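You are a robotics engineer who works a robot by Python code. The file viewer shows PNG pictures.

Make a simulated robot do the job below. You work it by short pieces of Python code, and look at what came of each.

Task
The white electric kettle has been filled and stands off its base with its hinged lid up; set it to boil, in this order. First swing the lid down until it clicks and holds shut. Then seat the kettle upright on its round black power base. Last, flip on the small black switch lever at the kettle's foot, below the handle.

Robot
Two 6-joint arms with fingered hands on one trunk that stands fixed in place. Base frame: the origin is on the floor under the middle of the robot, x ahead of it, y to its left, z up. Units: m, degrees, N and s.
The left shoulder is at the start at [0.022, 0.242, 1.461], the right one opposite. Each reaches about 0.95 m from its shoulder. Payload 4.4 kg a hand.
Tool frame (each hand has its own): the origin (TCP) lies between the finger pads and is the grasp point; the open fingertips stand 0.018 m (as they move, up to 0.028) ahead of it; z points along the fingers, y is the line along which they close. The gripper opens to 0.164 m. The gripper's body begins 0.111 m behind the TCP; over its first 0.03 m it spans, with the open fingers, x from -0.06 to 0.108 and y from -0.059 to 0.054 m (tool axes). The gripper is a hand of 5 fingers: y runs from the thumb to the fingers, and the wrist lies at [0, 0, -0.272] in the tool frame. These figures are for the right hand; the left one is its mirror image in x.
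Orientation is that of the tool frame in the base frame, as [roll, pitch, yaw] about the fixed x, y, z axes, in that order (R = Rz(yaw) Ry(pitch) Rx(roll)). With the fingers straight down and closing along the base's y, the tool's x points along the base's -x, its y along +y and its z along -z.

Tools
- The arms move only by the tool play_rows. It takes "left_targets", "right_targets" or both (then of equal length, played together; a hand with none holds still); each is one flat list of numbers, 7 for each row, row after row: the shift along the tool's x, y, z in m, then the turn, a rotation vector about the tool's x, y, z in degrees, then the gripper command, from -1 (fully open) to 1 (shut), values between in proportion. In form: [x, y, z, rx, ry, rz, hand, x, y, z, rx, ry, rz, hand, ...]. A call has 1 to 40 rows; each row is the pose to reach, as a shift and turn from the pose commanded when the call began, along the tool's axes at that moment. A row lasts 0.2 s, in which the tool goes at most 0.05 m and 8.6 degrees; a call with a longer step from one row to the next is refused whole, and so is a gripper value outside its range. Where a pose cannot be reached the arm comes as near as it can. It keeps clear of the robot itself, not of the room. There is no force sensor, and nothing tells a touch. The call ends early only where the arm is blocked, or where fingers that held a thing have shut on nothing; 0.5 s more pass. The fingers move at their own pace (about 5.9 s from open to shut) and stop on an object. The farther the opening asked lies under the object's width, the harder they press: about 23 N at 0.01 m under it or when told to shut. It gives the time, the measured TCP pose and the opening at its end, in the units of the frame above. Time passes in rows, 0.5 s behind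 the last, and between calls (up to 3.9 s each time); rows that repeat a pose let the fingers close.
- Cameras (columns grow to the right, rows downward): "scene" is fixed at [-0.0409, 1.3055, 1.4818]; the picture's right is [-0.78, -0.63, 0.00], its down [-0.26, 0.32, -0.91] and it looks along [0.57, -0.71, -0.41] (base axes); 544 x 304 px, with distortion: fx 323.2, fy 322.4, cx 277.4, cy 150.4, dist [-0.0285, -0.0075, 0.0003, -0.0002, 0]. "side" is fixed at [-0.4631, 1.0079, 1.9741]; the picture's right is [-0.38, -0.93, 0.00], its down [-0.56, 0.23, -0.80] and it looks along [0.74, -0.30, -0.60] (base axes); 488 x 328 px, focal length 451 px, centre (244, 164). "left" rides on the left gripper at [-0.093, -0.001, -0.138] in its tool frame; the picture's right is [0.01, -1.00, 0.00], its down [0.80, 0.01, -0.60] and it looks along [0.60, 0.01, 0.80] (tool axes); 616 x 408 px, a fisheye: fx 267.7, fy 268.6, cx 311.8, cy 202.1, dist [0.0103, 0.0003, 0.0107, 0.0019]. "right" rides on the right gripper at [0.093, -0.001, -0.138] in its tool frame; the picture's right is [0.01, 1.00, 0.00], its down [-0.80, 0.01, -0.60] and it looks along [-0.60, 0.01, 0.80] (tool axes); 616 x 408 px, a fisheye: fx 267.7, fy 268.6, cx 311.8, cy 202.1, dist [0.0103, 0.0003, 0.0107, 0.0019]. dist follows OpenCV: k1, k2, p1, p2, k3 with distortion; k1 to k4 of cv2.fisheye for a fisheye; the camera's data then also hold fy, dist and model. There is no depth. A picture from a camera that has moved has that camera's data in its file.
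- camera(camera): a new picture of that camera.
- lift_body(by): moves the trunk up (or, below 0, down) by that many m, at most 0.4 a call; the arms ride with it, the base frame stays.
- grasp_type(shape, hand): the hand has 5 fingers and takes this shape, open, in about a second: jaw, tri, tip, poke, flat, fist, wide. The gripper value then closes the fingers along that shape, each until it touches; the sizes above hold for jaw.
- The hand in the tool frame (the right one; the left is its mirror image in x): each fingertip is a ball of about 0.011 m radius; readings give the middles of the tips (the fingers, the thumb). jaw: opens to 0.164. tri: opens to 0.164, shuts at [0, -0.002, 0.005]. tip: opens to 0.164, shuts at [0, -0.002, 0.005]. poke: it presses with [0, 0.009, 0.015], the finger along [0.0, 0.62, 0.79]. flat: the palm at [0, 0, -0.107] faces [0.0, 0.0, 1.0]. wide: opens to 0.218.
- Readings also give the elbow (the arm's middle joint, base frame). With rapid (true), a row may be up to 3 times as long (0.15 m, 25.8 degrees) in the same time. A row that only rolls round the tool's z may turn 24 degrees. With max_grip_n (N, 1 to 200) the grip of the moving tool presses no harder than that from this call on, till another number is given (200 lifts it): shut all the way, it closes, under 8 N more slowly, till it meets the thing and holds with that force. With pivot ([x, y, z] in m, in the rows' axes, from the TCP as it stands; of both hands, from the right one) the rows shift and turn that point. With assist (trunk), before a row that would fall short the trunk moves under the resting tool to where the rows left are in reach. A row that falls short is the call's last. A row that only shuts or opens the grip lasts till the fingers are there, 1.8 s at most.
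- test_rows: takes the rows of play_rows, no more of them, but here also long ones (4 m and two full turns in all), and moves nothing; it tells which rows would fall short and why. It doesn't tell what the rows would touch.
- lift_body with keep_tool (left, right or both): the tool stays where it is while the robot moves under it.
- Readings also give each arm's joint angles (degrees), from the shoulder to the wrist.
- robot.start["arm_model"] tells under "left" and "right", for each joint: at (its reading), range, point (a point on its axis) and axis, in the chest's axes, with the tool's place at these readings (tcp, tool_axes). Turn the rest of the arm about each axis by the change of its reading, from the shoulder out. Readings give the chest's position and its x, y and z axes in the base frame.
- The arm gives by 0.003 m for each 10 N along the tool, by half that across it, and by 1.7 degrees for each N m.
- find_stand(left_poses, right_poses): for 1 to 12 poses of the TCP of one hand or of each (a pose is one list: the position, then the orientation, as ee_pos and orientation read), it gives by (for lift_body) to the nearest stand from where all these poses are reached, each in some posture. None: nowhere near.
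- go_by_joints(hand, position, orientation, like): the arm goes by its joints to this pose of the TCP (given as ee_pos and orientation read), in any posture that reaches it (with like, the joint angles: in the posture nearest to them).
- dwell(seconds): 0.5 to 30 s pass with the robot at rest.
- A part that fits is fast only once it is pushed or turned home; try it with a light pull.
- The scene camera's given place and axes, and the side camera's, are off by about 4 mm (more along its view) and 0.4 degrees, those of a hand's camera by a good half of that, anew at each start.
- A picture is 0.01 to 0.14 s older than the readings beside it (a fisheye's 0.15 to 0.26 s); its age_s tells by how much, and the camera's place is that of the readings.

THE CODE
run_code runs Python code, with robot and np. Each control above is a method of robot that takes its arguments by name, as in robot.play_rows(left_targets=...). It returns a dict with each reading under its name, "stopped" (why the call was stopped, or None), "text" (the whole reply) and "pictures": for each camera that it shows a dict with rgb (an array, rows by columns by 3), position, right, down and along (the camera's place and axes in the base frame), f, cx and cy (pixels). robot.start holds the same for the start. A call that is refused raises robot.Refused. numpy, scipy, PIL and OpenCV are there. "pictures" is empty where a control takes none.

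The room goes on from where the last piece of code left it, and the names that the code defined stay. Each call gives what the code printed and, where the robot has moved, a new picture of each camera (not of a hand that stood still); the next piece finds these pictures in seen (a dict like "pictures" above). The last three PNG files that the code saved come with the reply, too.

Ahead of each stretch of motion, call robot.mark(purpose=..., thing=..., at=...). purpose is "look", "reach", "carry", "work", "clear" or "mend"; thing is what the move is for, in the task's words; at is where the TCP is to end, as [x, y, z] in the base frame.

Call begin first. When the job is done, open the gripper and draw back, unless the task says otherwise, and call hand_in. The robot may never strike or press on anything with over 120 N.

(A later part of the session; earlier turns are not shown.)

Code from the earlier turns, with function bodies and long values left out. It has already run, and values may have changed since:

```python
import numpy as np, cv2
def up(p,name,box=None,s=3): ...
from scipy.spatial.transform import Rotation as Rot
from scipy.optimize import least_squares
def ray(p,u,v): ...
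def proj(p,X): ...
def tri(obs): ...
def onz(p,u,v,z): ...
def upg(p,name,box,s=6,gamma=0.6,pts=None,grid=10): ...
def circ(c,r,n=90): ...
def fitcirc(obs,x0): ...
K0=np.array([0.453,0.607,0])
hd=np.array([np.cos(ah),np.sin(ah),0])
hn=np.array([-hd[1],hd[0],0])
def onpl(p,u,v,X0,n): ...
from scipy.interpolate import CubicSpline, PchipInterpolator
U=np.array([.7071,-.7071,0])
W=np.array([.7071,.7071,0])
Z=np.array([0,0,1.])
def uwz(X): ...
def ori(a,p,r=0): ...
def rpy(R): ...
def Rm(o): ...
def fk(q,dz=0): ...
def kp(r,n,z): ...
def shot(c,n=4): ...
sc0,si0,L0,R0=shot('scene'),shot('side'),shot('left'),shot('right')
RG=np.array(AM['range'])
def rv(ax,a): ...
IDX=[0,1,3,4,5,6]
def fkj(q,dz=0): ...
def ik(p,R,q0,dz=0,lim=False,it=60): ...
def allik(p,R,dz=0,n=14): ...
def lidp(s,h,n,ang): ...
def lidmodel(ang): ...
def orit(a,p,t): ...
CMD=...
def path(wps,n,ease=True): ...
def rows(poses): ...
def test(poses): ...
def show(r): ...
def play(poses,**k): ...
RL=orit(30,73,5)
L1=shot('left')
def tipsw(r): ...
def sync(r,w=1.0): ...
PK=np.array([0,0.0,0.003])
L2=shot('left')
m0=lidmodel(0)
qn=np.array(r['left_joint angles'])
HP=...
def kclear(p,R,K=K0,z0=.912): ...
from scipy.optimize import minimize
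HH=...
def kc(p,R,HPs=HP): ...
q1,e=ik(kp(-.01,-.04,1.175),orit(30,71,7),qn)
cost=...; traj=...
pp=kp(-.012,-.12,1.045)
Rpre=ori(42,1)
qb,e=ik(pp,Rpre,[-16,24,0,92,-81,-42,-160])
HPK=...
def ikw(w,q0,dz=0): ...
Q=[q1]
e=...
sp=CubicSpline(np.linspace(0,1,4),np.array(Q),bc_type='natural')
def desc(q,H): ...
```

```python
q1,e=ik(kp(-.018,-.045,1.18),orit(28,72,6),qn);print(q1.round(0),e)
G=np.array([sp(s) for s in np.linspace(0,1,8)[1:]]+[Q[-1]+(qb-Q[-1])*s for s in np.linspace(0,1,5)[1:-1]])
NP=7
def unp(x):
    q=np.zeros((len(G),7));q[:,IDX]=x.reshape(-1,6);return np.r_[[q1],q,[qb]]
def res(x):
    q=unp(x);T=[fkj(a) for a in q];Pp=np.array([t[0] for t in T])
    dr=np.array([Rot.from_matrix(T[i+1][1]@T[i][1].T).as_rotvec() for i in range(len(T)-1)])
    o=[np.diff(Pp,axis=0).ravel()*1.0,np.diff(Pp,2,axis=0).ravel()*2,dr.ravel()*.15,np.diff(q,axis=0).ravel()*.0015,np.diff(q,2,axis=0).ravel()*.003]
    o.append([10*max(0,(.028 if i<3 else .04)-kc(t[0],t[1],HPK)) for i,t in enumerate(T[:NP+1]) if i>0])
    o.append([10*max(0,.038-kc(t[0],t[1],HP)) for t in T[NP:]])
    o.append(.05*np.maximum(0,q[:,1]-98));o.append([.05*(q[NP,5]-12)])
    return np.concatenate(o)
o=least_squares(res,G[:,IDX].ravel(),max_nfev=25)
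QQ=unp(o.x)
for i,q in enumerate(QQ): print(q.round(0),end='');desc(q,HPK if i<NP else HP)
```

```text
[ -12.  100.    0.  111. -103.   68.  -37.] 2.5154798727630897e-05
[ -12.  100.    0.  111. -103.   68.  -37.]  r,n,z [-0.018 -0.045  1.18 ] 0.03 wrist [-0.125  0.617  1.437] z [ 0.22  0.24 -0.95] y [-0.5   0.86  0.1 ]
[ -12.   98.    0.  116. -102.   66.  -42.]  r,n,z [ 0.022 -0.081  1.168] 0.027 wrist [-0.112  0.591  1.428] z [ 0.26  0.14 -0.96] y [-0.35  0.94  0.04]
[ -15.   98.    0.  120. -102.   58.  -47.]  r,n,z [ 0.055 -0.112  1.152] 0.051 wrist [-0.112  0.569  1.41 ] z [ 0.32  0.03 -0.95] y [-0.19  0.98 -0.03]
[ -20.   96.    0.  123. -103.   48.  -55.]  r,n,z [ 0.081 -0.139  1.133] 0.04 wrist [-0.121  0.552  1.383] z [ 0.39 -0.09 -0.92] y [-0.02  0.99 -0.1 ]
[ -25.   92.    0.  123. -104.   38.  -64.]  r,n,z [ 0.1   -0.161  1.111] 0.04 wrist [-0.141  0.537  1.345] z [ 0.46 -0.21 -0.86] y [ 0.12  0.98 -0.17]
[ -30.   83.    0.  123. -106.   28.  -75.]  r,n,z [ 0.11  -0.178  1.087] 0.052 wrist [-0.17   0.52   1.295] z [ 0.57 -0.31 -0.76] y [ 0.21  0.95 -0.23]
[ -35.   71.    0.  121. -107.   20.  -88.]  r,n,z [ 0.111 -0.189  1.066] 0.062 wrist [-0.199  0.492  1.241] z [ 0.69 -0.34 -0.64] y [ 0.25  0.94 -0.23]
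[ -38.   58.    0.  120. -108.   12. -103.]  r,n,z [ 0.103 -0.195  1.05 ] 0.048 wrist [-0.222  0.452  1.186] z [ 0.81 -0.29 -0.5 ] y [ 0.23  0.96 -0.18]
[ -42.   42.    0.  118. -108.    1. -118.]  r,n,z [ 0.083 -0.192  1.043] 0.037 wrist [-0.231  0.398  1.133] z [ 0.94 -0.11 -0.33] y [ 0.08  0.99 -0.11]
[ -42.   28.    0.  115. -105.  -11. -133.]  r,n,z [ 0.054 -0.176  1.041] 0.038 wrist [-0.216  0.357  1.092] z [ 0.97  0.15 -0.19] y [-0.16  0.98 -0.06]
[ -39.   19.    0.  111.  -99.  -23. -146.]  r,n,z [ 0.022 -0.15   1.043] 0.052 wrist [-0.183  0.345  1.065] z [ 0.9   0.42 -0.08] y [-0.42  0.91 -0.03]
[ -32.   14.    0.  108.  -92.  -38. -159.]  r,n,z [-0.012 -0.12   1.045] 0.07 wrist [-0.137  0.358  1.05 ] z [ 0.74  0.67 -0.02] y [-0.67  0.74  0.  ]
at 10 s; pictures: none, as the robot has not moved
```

```python
Q2=np.array(list(QQ[:7])+[[-39,54,0,120,-107,13,-104],[-43,35,0,119,-105,8,-121]],float)
sp2=CubicSpline(np.linspace(0,1,len(Q2)),Q2,bc_type='natural')
pp=kp(-.012,-.125,1.042);Rpre=ori(42,1);qb,e=ik(pp,Rpre,qb)
for s in np.linspace(0,1,9): desc(Q2[-1]+(qb-Q2[-1])*s,HP)
wps=[(kp(-.026,-.032,1.155)-RL@PK,RL,-1)]+[(fkj(q)[0],Rot.from_matrix(fkj(q)[1]).as_matrix(),-1) for q in Q2]
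ps=path(wps,20)
q=qn
for p,R,g in ps:
    q,e=ik(p,R,q);print(q.round(0),round(e,3),round(kc(p,R,HPK),3))
test(ps)
```

```text
r,n,z [ 0.096 -0.234  1.017] 0.074 wrist [-0.222  0.369  1.122] z [ 0.91 -0.16 -0.38] y [ 0.07  0.97 -0.24]
  r,n,z [ 0.093 -0.21   1.029] 0.055 wrist [-0.215  0.369  1.112] z [ 0.95 -0.07 -0.31] y [ 0.01  0.98 -0.2 ]
  r,n,z [ 0.086 -0.187  1.039] 0.039 wrist [-0.207  0.367  1.102] z [ 0.97  0.03 -0.23] y [-0.07  0.98 -0.16]
  r,n,z [ 0.075 -0.168  1.046] 0.027 wrist [-0.198  0.366  1.092] z [ 0.98  0.14 -0.17] y [-0.16  0.98 -0.13]
  r,n,z [ 0.061 -0.151  1.051] 0.024 wrist [-0.188  0.364  1.082] z [ 0.96  0.25 -0.11] y [-0.26  0.96 -0.1 ]
  r,n,z [ 0.044 -0.139  1.054] 0.027 wrist [-0.176  0.362  1.073] z [ 0.93  0.36 -0.07] y [-0.37  0.93 -0.07]
  r,n,z [ 0.026 -0.13   1.053] 0.036 wrist [-0.164  0.359  1.064] z [ 0.88  0.47 -0.04] y [-0.47  0.88 -0.05]
  r,n,z [ 0.007 -0.125  1.049] 0.053 wrist [-0.151  0.356  1.055] z [ 0.82  0.57 -0.02] y [-0.57  0.82 -0.03]
  r,n,z [-0.012 -0.125  1.042] 0.074 wrist [-0.137  0.353  1.047] z [ 0.74  0.67 -0.02] y [-0.67  0.74  0.  ]
[  -7.   85.    0.  106. -113.   77.  -43.] 0.0 -0.029
[  -8.   88.    0.  107. -110.   76.  -42.] 0.0 -0.003
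[  -9.   92.    0.  108. -107.   74.  -40.] 0.0 0.013
[ -12.  100.    0.  111. -103.   68.  -37.] 0.0 0.03
[ -11.   99.    0.  113. -103.   69.  -38.] 0.0 0.027
[ -12.   98.    0.  116. -102.   66.  -41.] 0.0 0.025
[ -13.   98.    0.  118. -102.   63.  -44.] 0.0 0.037
[ -15.   98.    0.  120. -102.   58.  -48.] 0.0 0.05
[ -18.   97.    0.  122. -102.   51.  -52.] 0.0 0.042
[ -21.   95.    0.  123. -103.   44.  -58.] 0.0 0.037
[ -25.   92.    0.  123. -104.   37.  -64.] 0.0 0.04
[ -29.   86.    0.  123. -105.   31.  -72.] 0.0 0.048
[ -32.   79.    0.  122. -106.   25.  -79.] 0.0 0.055
[ -34.   72.    0.  121. -107.   20.  -88.] 0.0 0.062
[ -37.   64.    0.  121. -109.   17.  -94.] 0.0 0.069
[ -39.   56.    0.  120. -108.   14. -102.] 0.0 0.078
[ -40.   49.    0.  120. -105.   12. -109.] 0.0 0.087
[ -41.   43.    0.  119. -105.   10. -114.] 0.0 0.096
[ -42.   39.    0.  119. -105.    9. -118.] 0.0 0.105
[ -43.   35.    0.  119. -105.    8. -121.] 0.0 0.112
every row is in reach
left fingertips at the last pose, as now bent (base frame): [[0.342, 0.397, 1.066], [0.33, 0.391, 1.041], [0.319, 0.386, 1.015], [0.307, 0.381, 0.989], [0.355, 0.378, 1.017]]
at 10 s; pictures: scene, side
```

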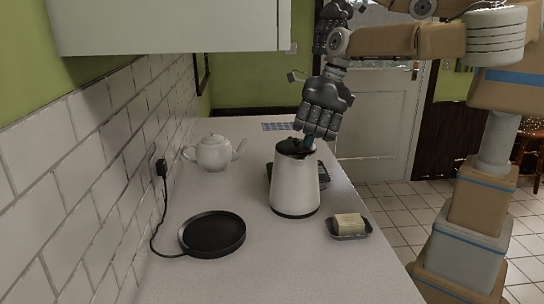

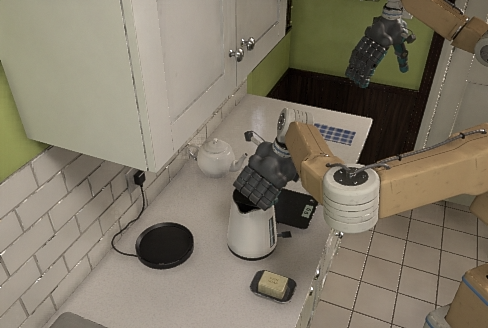

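```python
Q2[-2]=[-38,55,0,121,-107,13,-104];Q2[-1]=[-42,37,0,121,-105,8,-121]
wps=[(kp(-.026,-.032,1.155)-RL@PK,RL,-1)]+[(fkj(q)[0],Rot.from_matrix(fkj(q)[1]).as_matrix(),-1) for q in Q2]
ps=path(wps,20)
t=robot.test_rows(left_targets=rows(ps));print(t['text'])
if t['text'].startswith('every'):
    robot.mark(purpose='clear',thing='kettle lid',at=ps[-1][0].round(3).tolist())
    r=play(ps)
    L4=shot('left');sc4=shot('scene');si4=shot('side')
    upg(L4,'a.png',(0,0,308,204),4)
    upg(si4,'b.png',(215,165,315,270),9,pts=m0)
    upg(sc4,'c.png',(262,120,345,225),9,pts=m0)
```

```text
every row is in reach
left fingertips at the last pose, as now bent (base frame): [[0.354, 0.387, 1.09], [0.343, 0.382, 1.063], [0.333, 0.378, 1.038], [0.322, 0.373, 1.011], [0.368, 0.368, 1.04]]
stopped None | t 14.4 pos [0.3656 0.3657 1.0422] err [0.0008 0.0006 0.0017] rot err [ 0.  -0.5  0.2]
 q [-42.6, 36.2, 0.0, 121.8, -105.3, 7.5, -121.7] grip 0.0 tips [[-0.0433, 0.0094, -0.0315], [-0.0136, 0.009, -0.0321], [0.0143, 0.0087, -0.0322], [0.0431, 0.0095, -0.0321], [-0.0002, 0.0001, 0.0037]] chest [0.0048, 0.0047, 1.4602]
at 14 s; pictures: scene, left, side, a.png, b.png, c.png
```

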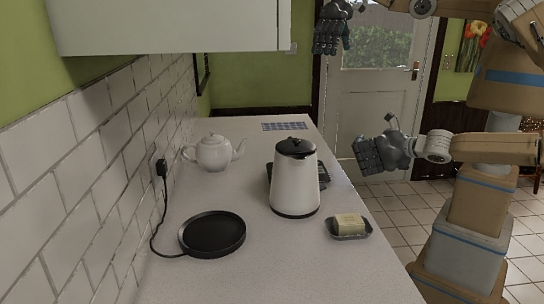

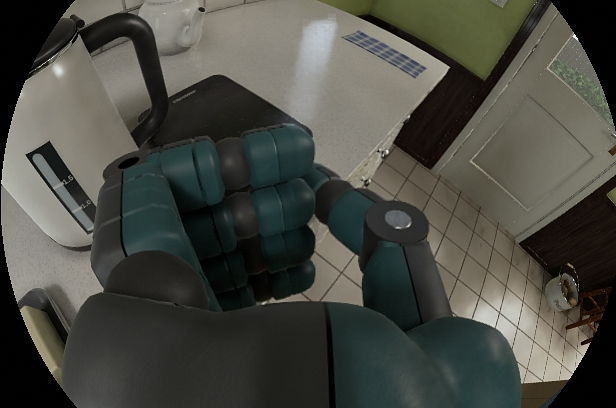

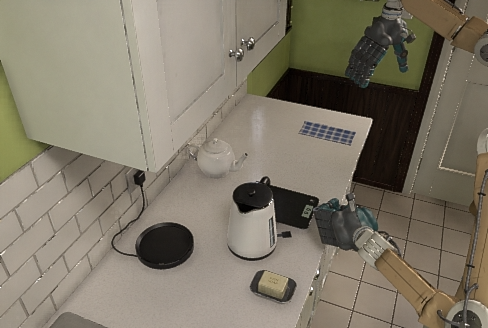

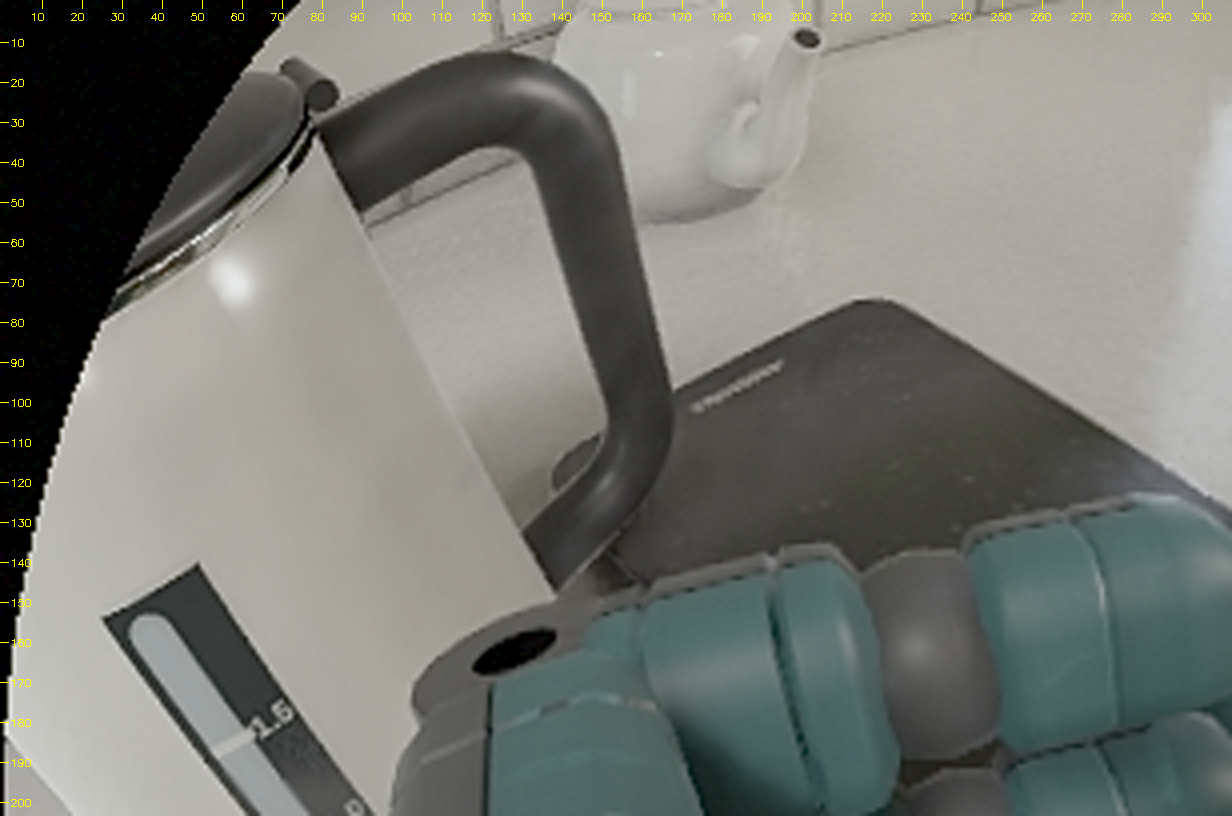

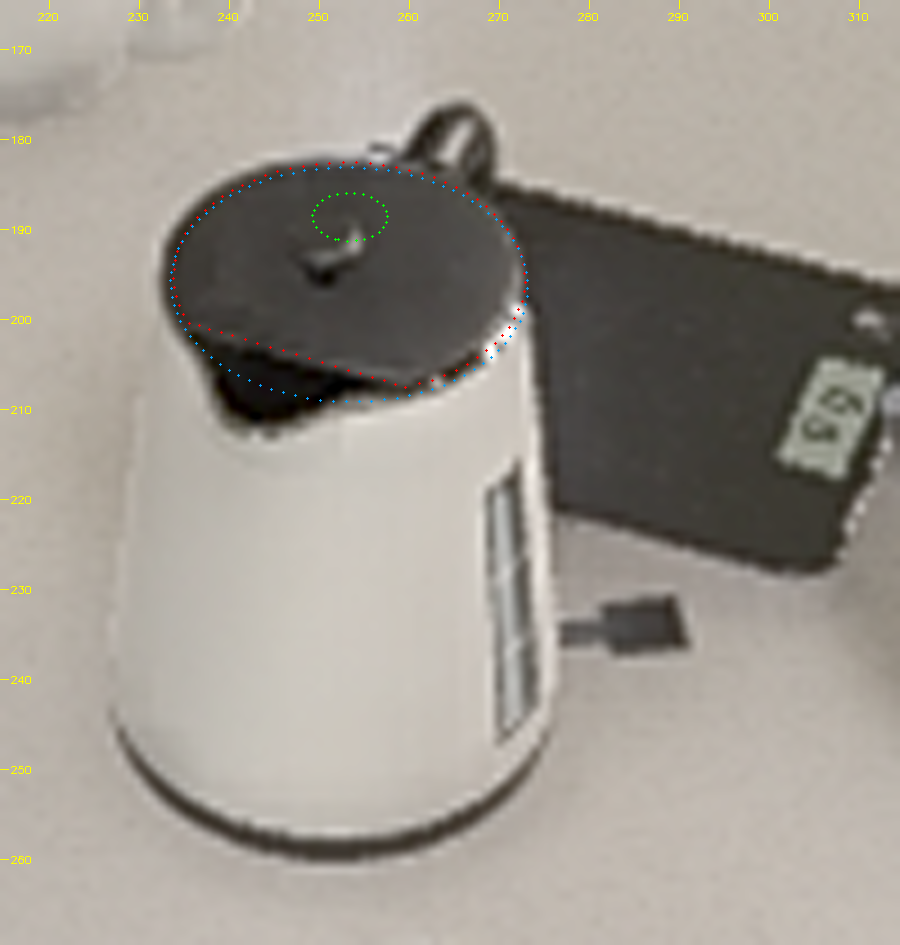

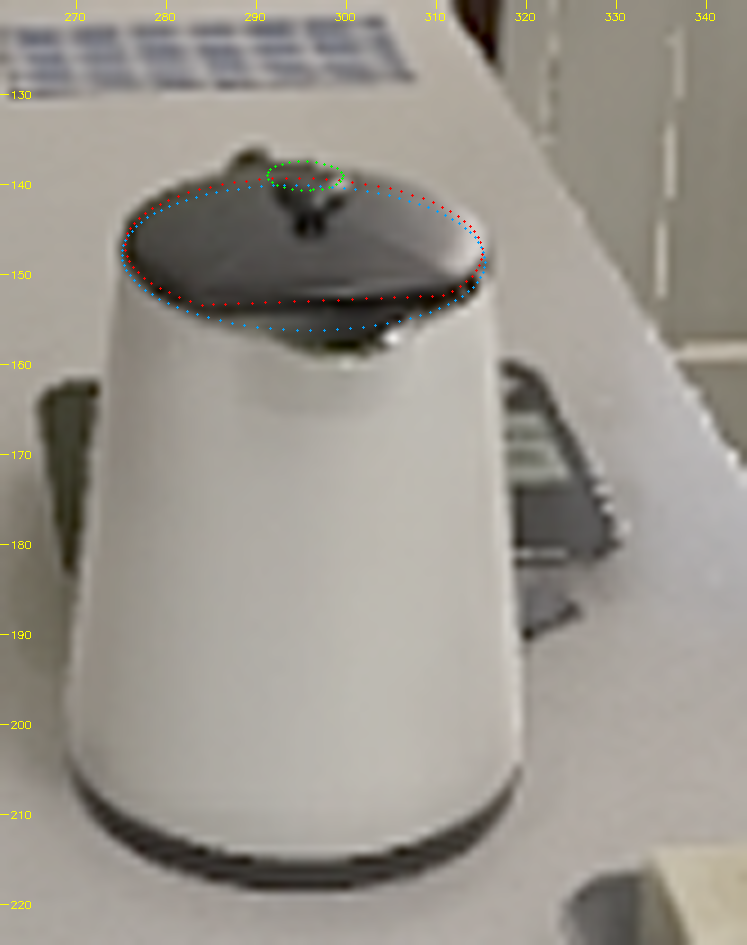

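```python
qn=np.array(r['left_joint angles']);chest=[np.array(r['chest position']),np.array(r['chest axes']).T]
print('fk err',(np.array(r['left_ee_pos'])-fkj(qn)[0]).round(4))
for uv in [(90,53),(110,41),(125,36),(133,43),(142,75),(151,105),(147,118),(131,131),(80,33),(110,90),(125,12),(153,35),(167,105)]:
    X=onpl(L4,*uv,K0,hn);print(uv,round((X-K0)@hd,3),round(X[2],3))
pp=kp(-.012,-.128,1.045);Rpre=ori(42,1);qb,e=ik(pp,Rpre,qb);print(qb.round(0))
cl=[kc(*fkj(qn+(qb-qn)*s)[:2]) for s in np.linspace(0,1,11)];print(np.round(cl,3))
if min(cl)>.02:
    robot.mark(purpose='reach',thing='kettle',at=pp.round(3).tolist())
    r=robot.grasp_type(shape='jaw',hand='left');show(r)
    r=robot.go_by_joints(hand='left',position=pp.tolist(),orientation=rpy(Rpre).tolist(),like=qb.round(1).tolist())
    CMD.update(p=pp,R=Rpre,g=-1);show(r);print(r['text'][:300])
    L5=shot('left');sc5=shot('scene');si5=shot('side')
    upg(L5,'a.png',(130,0,500,330),3,pts=[circ(kp(0,0,1.109),.058),circ(kp(0,0,.92),.078),tipsw(r)])
```

```text
fk err [ 0.0069  0.0055 -0.0052]
(90, 53) 0.063 1.07
(110, 41) 0.085 1.073
(125, 36) 0.101 1.072
(133, 43) 0.107 1.061
(142, 75) 0.11 1.021
(151, 105) 0.112 0.978
(147, 118) 0.102 0.963
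(131, 131) 0.078 0.959
(80, 33) 0.06 1.092
(110, 90) 0.071 1.023
(125, 12) 0.105 1.095
(153, 35) 0.13 1.061
(167, 105) 0.132 0.966
[ -32.   13.    0.  107.  -93.  -38. -159.]
[0.089 0.071 0.055 0.041 0.031 0.027 0.026 0.031 0.043 0.059 0.077]
stopped None | t 15.3 pos [0.3656 0.3659 1.0418] err [0.0008 0.0008 0.0013] rot err [ 0.1 -0.5  0.2]
 q [-42.6, 36.3, 0.0, 121.8, -105.2, 7.6, -121.7] grip 0.1617 tips [[-0.043, 0.086, 0.0084], [-0.014, 0.0855, 0.0075], [0.0136, 0.0856, 0.0074], [0.0435, 0.0857, 0.0083], [0.0003, -0.0846, 0.0095]] chest [0.0051, 0.005, 1.4602]
stopped None | t 17.8 pos [0.3521 0.5259 1.0447] err [-0.0005 -0.0008 -0.0003] rot err [-0.1  0.2  0.1]
 q [-33.7, 11.6, 0.0, 109.0, -93.8, -37.8, -158.7] grip 0.1636 tips [[-0.0426, 0.0926, 0.0073], [-0.0139, 0.0925, 0.0066], [0.014, 0.0931, 0.007], [0.0429, 0.0931, 0.0073], [0.0, -0.0977, 0.0025]] chest [0.0053, 0.0042, 1.4602]
clock: 17.8
left_ee_pos: [0.3521, 0.5259, 1.0447]
left_orientation: [175.3, 88.8, -142.6]
left_grip_width: 0.1636
left_shape: jaw
left_fingertips: [[-0.0426, 0.0926, 0.0073], [-0.0139, 0.0925, 0.0066], [0.014, 0.0931, 0.007], [0.0429, 0.0931, 0.0073], [0.0, -0.0977, 0.0025]]
left_joint angles: [-33.
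at 18 s; pictures: scene, left, side, a.png
```

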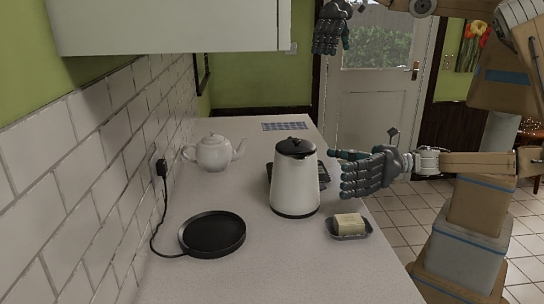

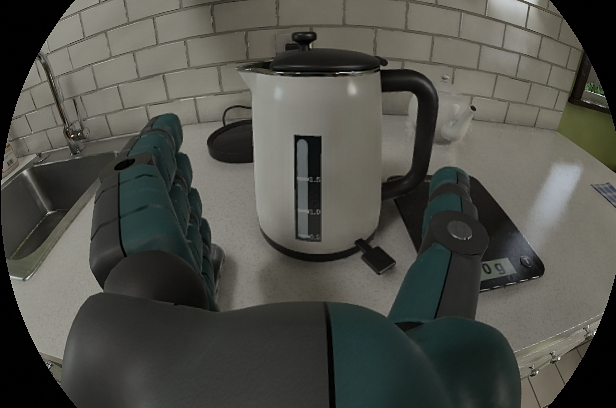

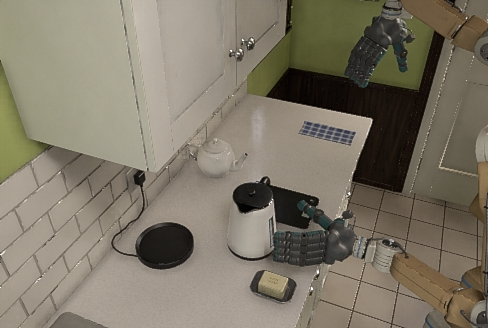

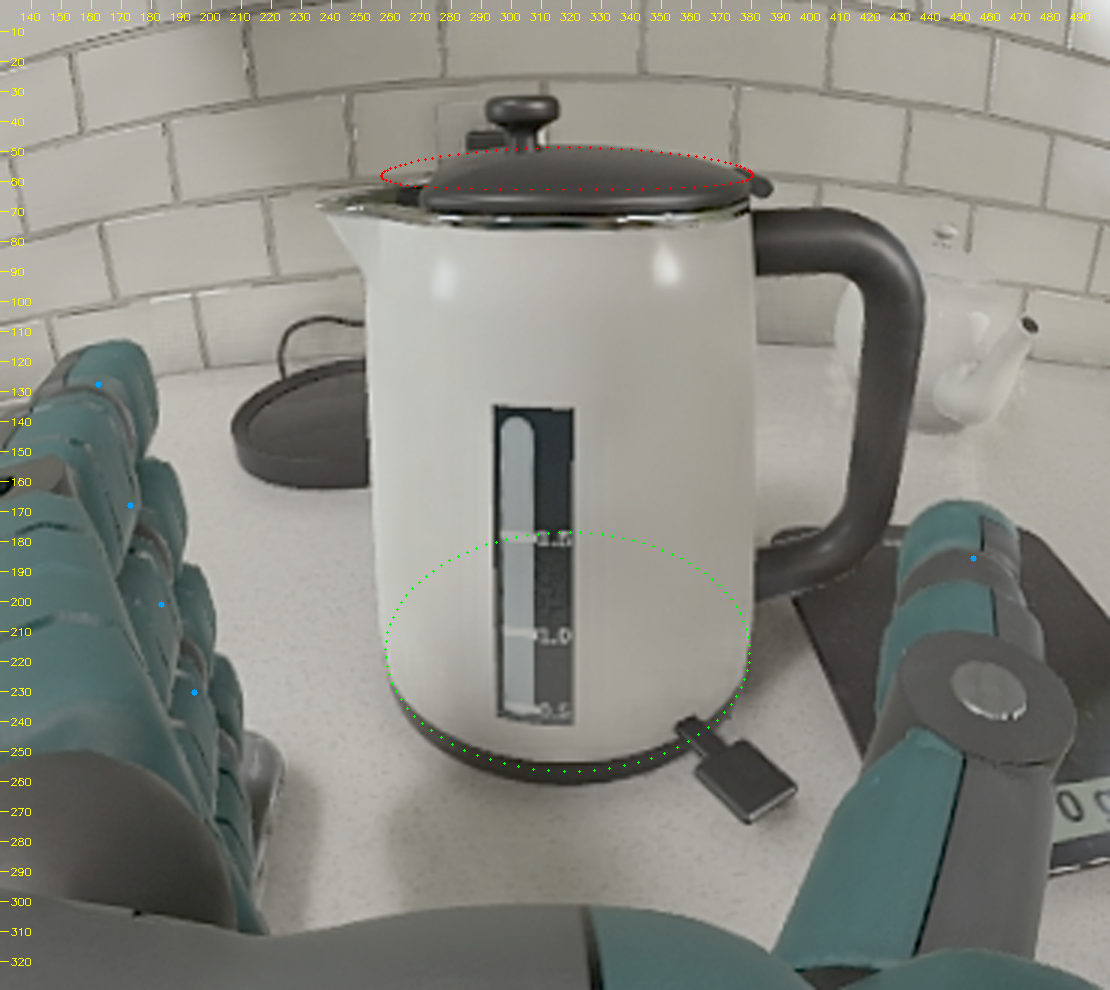

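```python
upg(L5,'a.png',(195,20,445,200),5,gamma=.6)
upg(L5,'b.png',(250,190,410,290),8,gamma=.6)
upg(L5,'c.png',(198,100,268,170),14,gamma=.55)
```

```text
at 18 s; pictures: a.png, b.png, c.png
```

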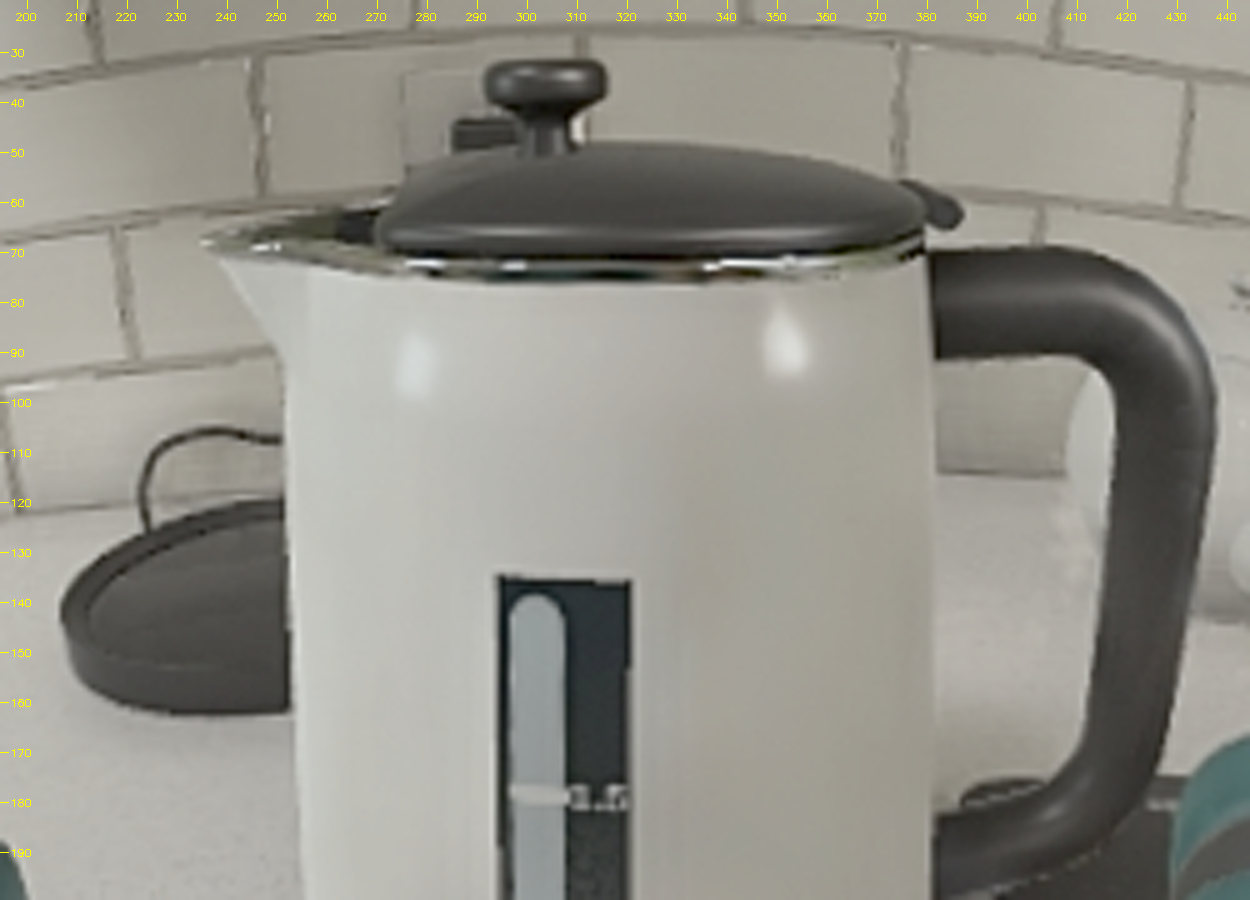

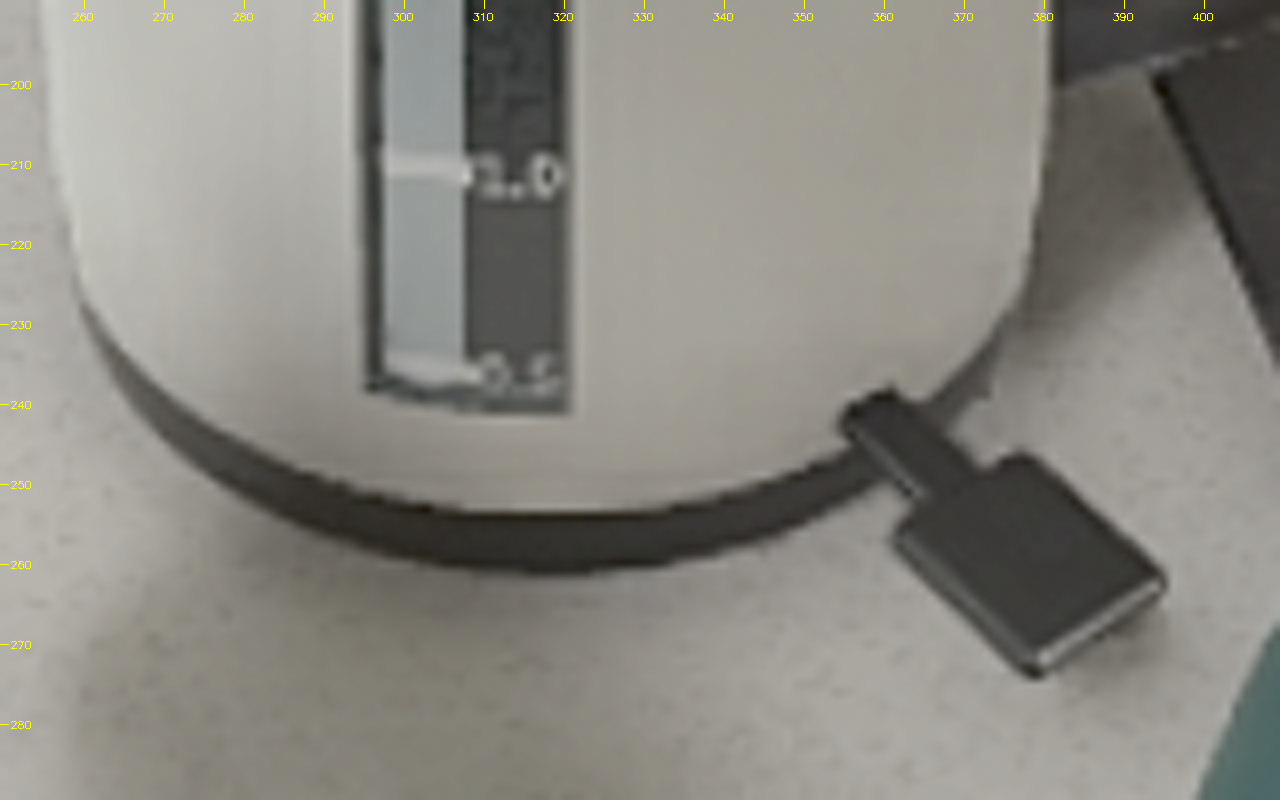

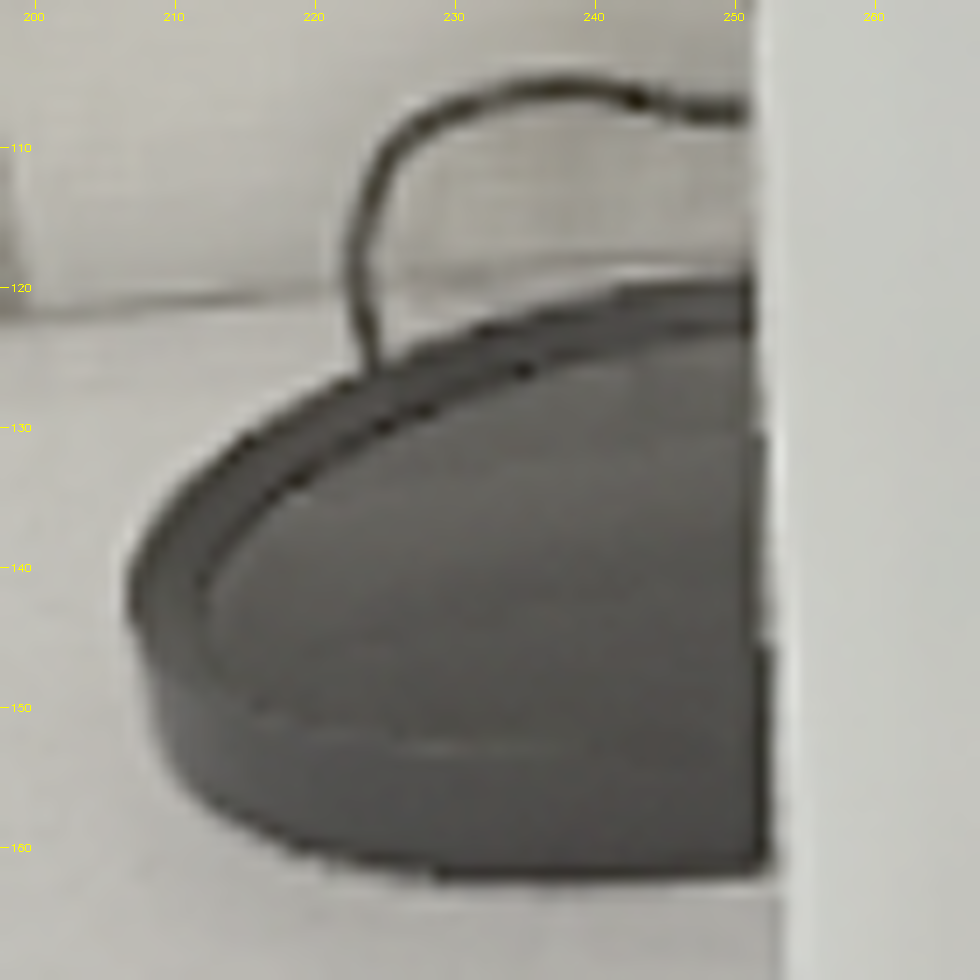

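```python
from scipy.ndimage import map_coordinates
from scipy.spatial import ConvexHull
def rays(p,uv): return np.array([ray(p,*a)[1] for a in uv])
def edgepts(p,curve,keep=None,w=4,step=4,pol=1,minc=18):
    g=p['rgb'].astype(float).mean(2);g=(g/255)**1.3*255
    c=np.r_[curve,curve[:1]];s=np.r_[0,np.cumsum(np.linalg.norm(np.diff(c,axis=0),axis=1))];cen=curve.mean(0);out=[]
    f=lambda t:np.array([np.interp(t%s[-1],s,c[:,0]),np.interp(t%s[-1],s,c[:,1])])
    for t in np.arange(0,s[-1],step):
        a=f(t);tg=f(t+1.5)-f(t-1.5);n=np.array([tg[1],-tg[0]]);n/=np.linalg.norm(n)
        if n@(a-cen)<0:n=-n
        if a[1]<w or a[0]<w or (keep and not keep(*a)):continue
        k=np.arange(-w,w+.01,.1);v=map_coordinates(g,[a[1]+k*n[1],a[0]+k*n[0]],order=3,prefilter=False,mode='nearest');d=pol*(v[10:]-v[:-10]);i=d.argmax()
        if d[i]>minc*.6 and 0<i<len(d)-1: out.append(a+n*k[i+5])
    return np.array(out)
def hull(p,X): q=proj(p,X);return q[ConvexHull(q).vertices]
IM={'sc':sc0,'si':si0,'L0':L0,'L1':L1,'L2':L2,'L4':L4,'L5':L5,'R':R0}
BX=np.r_[circ([.5388,.865,.933],.0912,180),circ([.5388,.865,.913],.0912,180)]
OBS=[]
for k,keep in [('sc',None),('si',None),('L0',None),('L1',None),('L2',None),('L5',lambda u,v:u<248)]:
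    e=edgepts(IM[k],hull(IM[k],BX),keep,w=5);OBS.append((k,'base',e));print(k,len(e))
FX=circ([.453,.607,.914],.077,180)
for k,im,keep in [('sc',sc0,lambda u,v:v>209),('si',si0,lambda u,v:v>250),('L5',L5,lambda u,v:v>237 and u<353)]:
    e=edgepts(im,hull(im,FX),keep,w=4,step=3 if k!='L5' else 6);OBS.append((k,'foot',e));print(k,len(e))
OBS+=[('L0','rim',np.array([(240,50),(247,26),(262,11),(280,4),(341.5,62),(333,85),(318,97)])),('L1','rim',np.array([(182.8,139),(190,114.5),(204,99),(217,92.5)])),
 ('L5','rim',np.array([(290,71.8),(315,72),(340,71.7),(360,70.5)])),('sc','rim',np.array([(275.3,148),(315.5,148.5),(300,140),(282,142)])),('si','rim',np.array([(232.5,196),(250,183),(272.7,196),(240,186)])),
 ('L5','cone',np.array([(251.2,100),(251.5,125),(252.6,155),(255,200),(381.3,80),(381.6,110),(381.3,185),(380.8,200)])),
 ('L4','cone',np.array([(82,37),(89.5,52),(131,131),(138,146)]))]
PT=[[('R',467.5,22),('si',307,210.7),('L0',423,28.7),('L1',397,180),('L2',473.5,181)],
    [('L4',201,9),('L5',473,108),('si',245.5,153.7)],
    [('L5',304,35),('L2',317,137),('sc',295.5,140.5),('si',251.3,191.3)],
    [('L5',378,259),('si',286.2,233.6)],[('L5',379,273),('si',291,236),('sc',326,187.3)],[('L5',395,262),('si',290,231)],
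    [('L5',236,68),('L0',245,104),('sc',298.8,158.7),('si',242.3,212.5)],
    [('L5',321,135.3),('L4',49.3,140),('si',272.3,215.5)],[('L5',294.3,134.5),('L4',25.5,154),('si',268.5,219.5)]]
def camcorr(k,x):
    p=IM[k];A=np.stack([p['right'],p['down'],p['along']],1)
    i={'sc':0,'si':1,'R':2}.get(k,3);c=x[i*6:i*6+6].copy()
    if k[0]=='L': j=4+LK.index(k);c=c+x[j*6:j*6+6]
    return p['position']+A@c[:3],Rot.from_rotvec(A@c[3:]).as_matrix()
LK=['L0','L1','L2','L4','L5'];NC=6*(4+len(LK))
SIG=np.r_[[.003,.003,.005]+[.005]*3,[.003,.003,.005]+[.005]*3,[.002]*3+[.004]*3,[.0017]*3+[.003]*3,([.001]*3+[.003]*3)*len(LK)]
PRE=[(k,ty,[rays(IM[k],e+d) for d in ([0,0],[.3,0],[0,.3])]) for k,ty,e in OBS]
PRP=[[(k,ray(IM[k],u,v)[1]) for k,u,v in o] for o in PT]
def sd(o,D,ty,g):
    bx,by,zc,zt,rb,kx,ky,zr,rr,rf,ra,rb2=g
    if ty=='base': zs=np.linspace(zc,zt,9);c=(bx,by);R=np.full(9,rb)
    elif ty=='foot': zs=np.array([zc+.001]);c=(kx,ky);R=np.array([rf])
    elif ty=='rim': zs=np.array([zr]);c=(kx,ky);R=np.array([rr])
    else: zs=np.linspace(.92,1.1,361);c=(kx,ky);R=ra+(rb2-ra)*(zs-.94)/.15
    t=(zs[None]-o[2])/D[:,2:3];return (np.hypot(o[0]+t*D[:,:1]-c[0],o[1]+t*D[:,1:2]-c[1])-R).min(1)
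def ba(x,v=False):
    g=x[NC:];out=[x[:NC]/SIG];C={k:camcorr(k,x) for k in IM}
    for k,ty,Ds in PRE:
        o,R=C[k];a,b,c=[sd(o,D@R.T,ty,g) for D in Ds];e=a/(np.hypot(b-a,c-a)/.3);out.append(e/.6*min(1,np.sqrt(12/len(e))))
        if v:print(k,ty,round(np.median(e),2),round(np.median(np.abs(e)),2))
    for ob in PRP:
        A=np.zeros((3,3));b=np.zeros(3);rs=[(C[k][0],C[k][1]@d,IM[k]['f']) for k,d in ob]
        for o,d,f in rs: M=(np.eye(3)-np.outer(d,d))*(f/np.linalg.norm(o-[.45,.6,1]))**2;A+=M;b+=M@o
        X=np.linalg.solve(A,b);e=np.array([np.cross((X-o)/np.linalg.norm(X-o),d)*f for o,d,f in rs]);out.append(e.ravel()/.8)
        if v:print('pt',X.round(4),np.linalg.norm(e,axis=1).round(1))
    return np.concatenate(out)
x0=np.r_[np.zeros(NC),.5388,.865,.912,.933,.091,.453,.607,1.103,.059,.077,.078,.06]
o=least_squares(ba,x0,x_scale=.002,loss='soft_l1',f_scale=1.5,max_nfev=30);XB=o.x;ba(XB,True)
print(dict(zip('bx by zc zt rb kx ky zr rr rf ra rb2'.split(),XB[NC:].round(4))));print((XB[:NC].reshape(-1,6)*1000).round(1))
```

```text
sc 44
si 43
L0 42
L1 49
L2 38
L5 25
sc 18
si 17
L5 16
sc base 0.03 0.06
si base -0.1 0.14
L0 base 0.04 0.12
L1 base -0.02 0.11
L2 base 0.18 0.22
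L5 base -0.01 0.07
sc foot 0.04 0.07
si foot -0.03 0.08
L5 foot -0.07 0.19
L0 rim 0.06 0.83
L1 rim 0.19 0.39
L5 rim 0.0 0.13
sc rim -0.4 0.4
si rim -0.13 0.23
L5 cone -0.13 0.37
L4 cone 0.11 0.33
pt [0.497  0.3855 0.926 ] [0.4 0.6 0.6 0.5 0.3]
pt [0.7599 0.5045 1.0199] [0.7 0.6 0.7]
pt [0.4454 0.6168 1.1297] [0.1 0.1 0.5 0.4]
pt [0.4242 0.501  0.9314] [0.1 0.2]
pt [0.4096 0.4906 0.9313] [0.1 0.3 0.2]
pt [0.4311 0.4846 0.9322] [0.1 0.2]
pt [0.3982 0.6649 1.1025] [0.6 0.9 1.3 0.9]
pt [0.4063 0.5636 1.0521] [0.4 0.1 0.6]
pt [0.3936 0.5817 1.0522] [0.2 0.1 0.2]
{'bx': np.float64(0.5375), 'by': np.float64(0.869), 'zc': np.float64(0.9092), 'zt': np.float64(0.929), 'rb': np.float64(0.0906), 'kx': np.float64(0.453), 'ky': np.float64(0.6087), 'zr': np.float64(1.1033), 'rr': np.float64(0.0594), 'rf': np.float64(0.0775), 'ra': np.float64(0.0788), 'rb2': np.float64(0.0626)}
[[-0.   2.  -0.6 -4.1 -1.2  2. ]
 [-0.7  0.4  0.9 -2.9  1.5 -0.6]
 [ 0.6  0.6  0.  -1.   0.9  1.6]
 [ 1.2 -1.2 -1.1 -0.  -3.7  1.4]
 [ 0.1  0.2  0.2  1.5 -0.5  1.3]
 [ 0.7 -0.8  0.4  1.2  1.7 -0.5]
 [-0.8  0.2 -0.2 -0.1 -2.3 -0.9]
 [-0.  -0.  -0.2 -1.4 -1.1  1.6]
 [ 0.4  0.  -0.6 -1.4 -0.9 -0. ]]
at 18 s; pictures: none, as the robot has not moved
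```

```python
K0=np.array([.453,.6087,0]);B0=np.array([.5375,.869,0]);ZC=.909
def corr(p,k=None,kind=3):
    A=np.stack([p['right'],p['down'],p['along']],1);c=XB[kind*6:kind*6+6].copy()
    if k in LK: j=4+LK.index(k);c=c+XB[j*6:j*6+6]
    R=Rot.from_rotvec(A@c[3:]).as_matrix();q=dict(p);q.update(position=p['position']+A@c[:3],right=R@p['right'],down=R@p['down'],along=R@p['along']);return q
L5c=corr(L5,'L5');L1c=corr(L1,'L1');L0c=corr(L0,'L0');scc=corr(sc0,kind=0);sic=corr(si0,kind=1)
pT=np.array(r['left_ee_pos']);RT=Rm(r['left_orientation'])
def tool(uv,x): return (RT.T@(onpl(corr(L5),*uv,pT+RT[:,0]*x,RT[:,0])-pT)).round(4)
print('thumb hub',tool((459,230),-.015),'hub rim inner',tool((429,228),-.013),'outer',tool((488,238),-.013))
for uv in [(444,167),(431,182),(425,207),(422,235),(415,256),(403,282),(390,315),(469,185)]: print('thumb edge',uv,tool(uv,0))
print('index PIP',tool((124,164),-.056))
for uv in [(168,113),(182,130),(175,160),(170,190),(185,230),(196,262)]: print('idx edge',uv,tool(uv,-.043))
print('poke thumb hub',tool((398,219),-.015))
print('floor',fitcirc([(scc,[(182.6,235),(196,219),(218,213.7),(236,219.5),(186,245)]),(sic,[(139.3,247),(150,230),(170,225.7),(184,230.5)]),(L5c,[(211.8,142),(219,133.7),(235,125.8),(247,123)]),(L1c,[(144.7,40),(150,17),(162,2),(168,70),(200,57),(216,28),(150,60)])],[.5375,.869,.92,.08]))
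for uv in [(383,90),(405,90),(417,100),(415,135),(412,165),(383,182)]:
    X=onpl(L5c,*uv,K0,hn);print('handle',uv,round((X-K0)@hd,4),round(X[2],4))
sd_=np.array([np.cos(np.radians(-105)),np.sin(np.radians(-105)),0]);print('stem root',onpl(L5c,358,239.5,K0+sd_*.079,sd_))
```

```text
thumb hub [-0.015  -0.0698 -0.0555] hub rim inner [-0.013  -0.0559 -0.0511] outer [-0.013  -0.0856 -0.0602]
thumb edge (444, 167) [-0.     -0.1032  0.0309]
thumb edge (431, 182) [ 0.     -0.0831  0.009 ]
thumb edge (425, 207) [ 0.     -0.0684 -0.0187]
thumb edge (422, 235) [-0.     -0.0586 -0.0423]
thumb edge (415, 256) [-0.     -0.0504 -0.0565]
thumb edge (403, 282) [ 0.     -0.0407 -0.0712]
thumb edge (390, 315) [-0.     -0.0317 -0.087 ]
thumb edge (469, 185) [ 0.     -0.1132  0.0057]
index PIP [-0.056   0.0685 -0.0625]
idx edge (168, 113) [-0.043   0.1087  0.0455]
idx edge (182, 130) [-0.043   0.0759  0.0029]
idx edge (175, 160) [-0.043   0.0614 -0.0367]
idx edge (170, 190) [-0.043   0.0519 -0.0615]
idx edge (185, 230) [-0.043   0.0363 -0.0833]
idx edge (196, 262) [-0.043   0.0284 -0.0955]
poke thumb hub [-0.015  -0.0411 -0.0464]
floor (array([0.537 , 0.8679, 0.9224, 0.0798]), array([ 0.6,  0.2, -0.2,  0.5, -0. ,  0.1, -0.5,  0.2,  0.5, -0.6, -0.1,
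       -0.4, -0.4,  0.2, -0.1,  0.4,  0.6,  0.1, -0.9, -0.4]))
handle (383, 90) 0.0678 1.0749
handle (405, 90) 0.0919 1.0763
handle (417, 100) 0.1072 1.0661
handle (415, 135) 0.1115 1.0246
handle (412, 165) 0.115 0.9849
handle (383, 182) 0.0809 0.9608
stem root [0.43238069 0.53243811 0.93281066]
at 18 s; pictures: none, as the robot has not moved
```

```python
ah=np.radians(-45.7);hd=np.array([np.cos(ah),np.sin(ah),0]);hn=np.array([-hd[1],hd[0],0])
RG_=ori(44.3,0);ZG=1.050
qn=np.array(r['left_joint angles']);OFF=np.zeros(3);OFF=np.array(r['left_ee_pos'])-fkj(qn)[0];print(OFF)
D=B0-K0
plan=[kp(-.0035,-.04,ZG),kp(-.003,-.005,ZG),kp(0,-.005,ZG)+D*.04+Z*.015,kp(0,-.005,ZG)+D*.2+Z*.035,kp(0,-.005,ZG)+D*.5+Z*.042,kp(0,-.005,ZG)+D+Z*.04,kp(0,-.005,ZG)+D+Z*.008]
q=qn
for p in plan:
    q,e=ik(p,RG_,q);print(p.round(3),q.round(0),round(e,3))
test([(p,RG_,-1) for p in plan])
```

```text
[ 0.0077344   0.00454519 -0.00583936]
[0.422 0.583 1.05 ] [ -22.   21.    0.  100.  -81.  -43. -164.] 0.0
[0.447 0.607 1.05 ] [ -18.   24.    0.   96.  -78.  -43. -163.] 0.0
[0.453 0.616 1.065] [ -18.   27.    0.   98.  -74.  -43. -166.] 0.0
[0.466 0.657 1.085] [ -16.   34.    0.   96.  -67.  -44. -165.] 0.0
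[0.492 0.735 1.092] [ -11.   42.    0.   84.  -65.  -39. -157.] 0.0
[0.534 0.866 1.09 ] [   7.   48.    0.   48.  -93.  -25. -122.] 0.0
[0.534 0.866 1.058] [  12.   45.    0.   37. -110.  -27. -107.] 0.0
every row is in reach
left fingertips at the last pose, as now bent (base frame): [[0.474, 0.937, 1.101], [0.474, 0.937, 1.072], [0.474, 0.937, 1.044], [0.474, 0.937, 1.015], [0.604, 0.798, 1.058]]
at 18 s; pictures: scene, side
```

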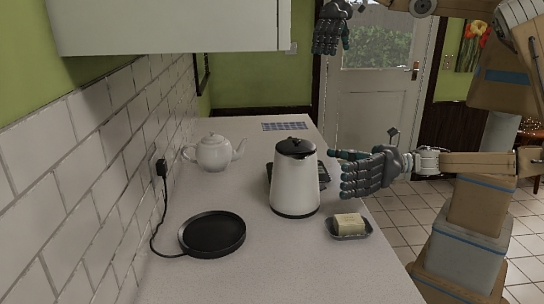

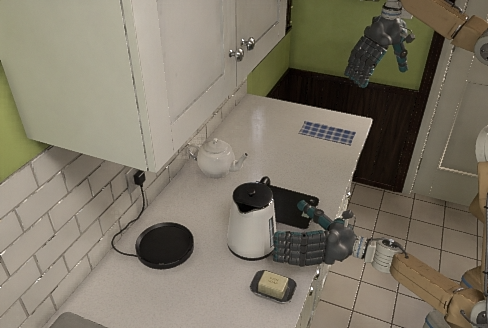

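```python
ps=path([(kp(-.0035,-.036,ZG),RG_,-1)],6)
robot.mark(purpose='reach',thing='kettle',at=kp(-.003,-.005,ZG).round(3).tolist())
r=play(ps)
L6=shot('left');L6c=corr(L6)
hin=[kp(a,0,z) for a,z in [(.0678,1.0749),(.0919,1.0763),(.1072,1.0661),(.1115,1.0246),(.115,.985),(.081,.961),(-.0785,1.1025)]]
upg(L6c,'a.png',(110,20,520,330),3,pts=[circ(kp(0,0,1.1033),.0594),circ(kp(0,0,1.05),.067),tipsw(r),hin,[t+hn*.031 for t in tipsw(r)]])
```

```text
stopped None | t 19.5 pos [0.424  0.5881 1.0515] err [-0.0008  0.002   0.0015] rot err [-0.2 -0.   0.1]
 q [-21.8, 21.5, 0.0, 100.4, -81.1, -43.0, -162.9] grip 0.1636 tips [[-0.0426, 0.0926, 0.0073], [-0.0139, 0.0925, 0.0066], [0.014, 0.0931, 0.007], [0.0429, 0.0931, 0.0073], [0.0, -0.0977, 0.0025]] chest [0.0083, 0.005, 1.4587]
at 19 s; pictures: scene, left, side, a.png
```

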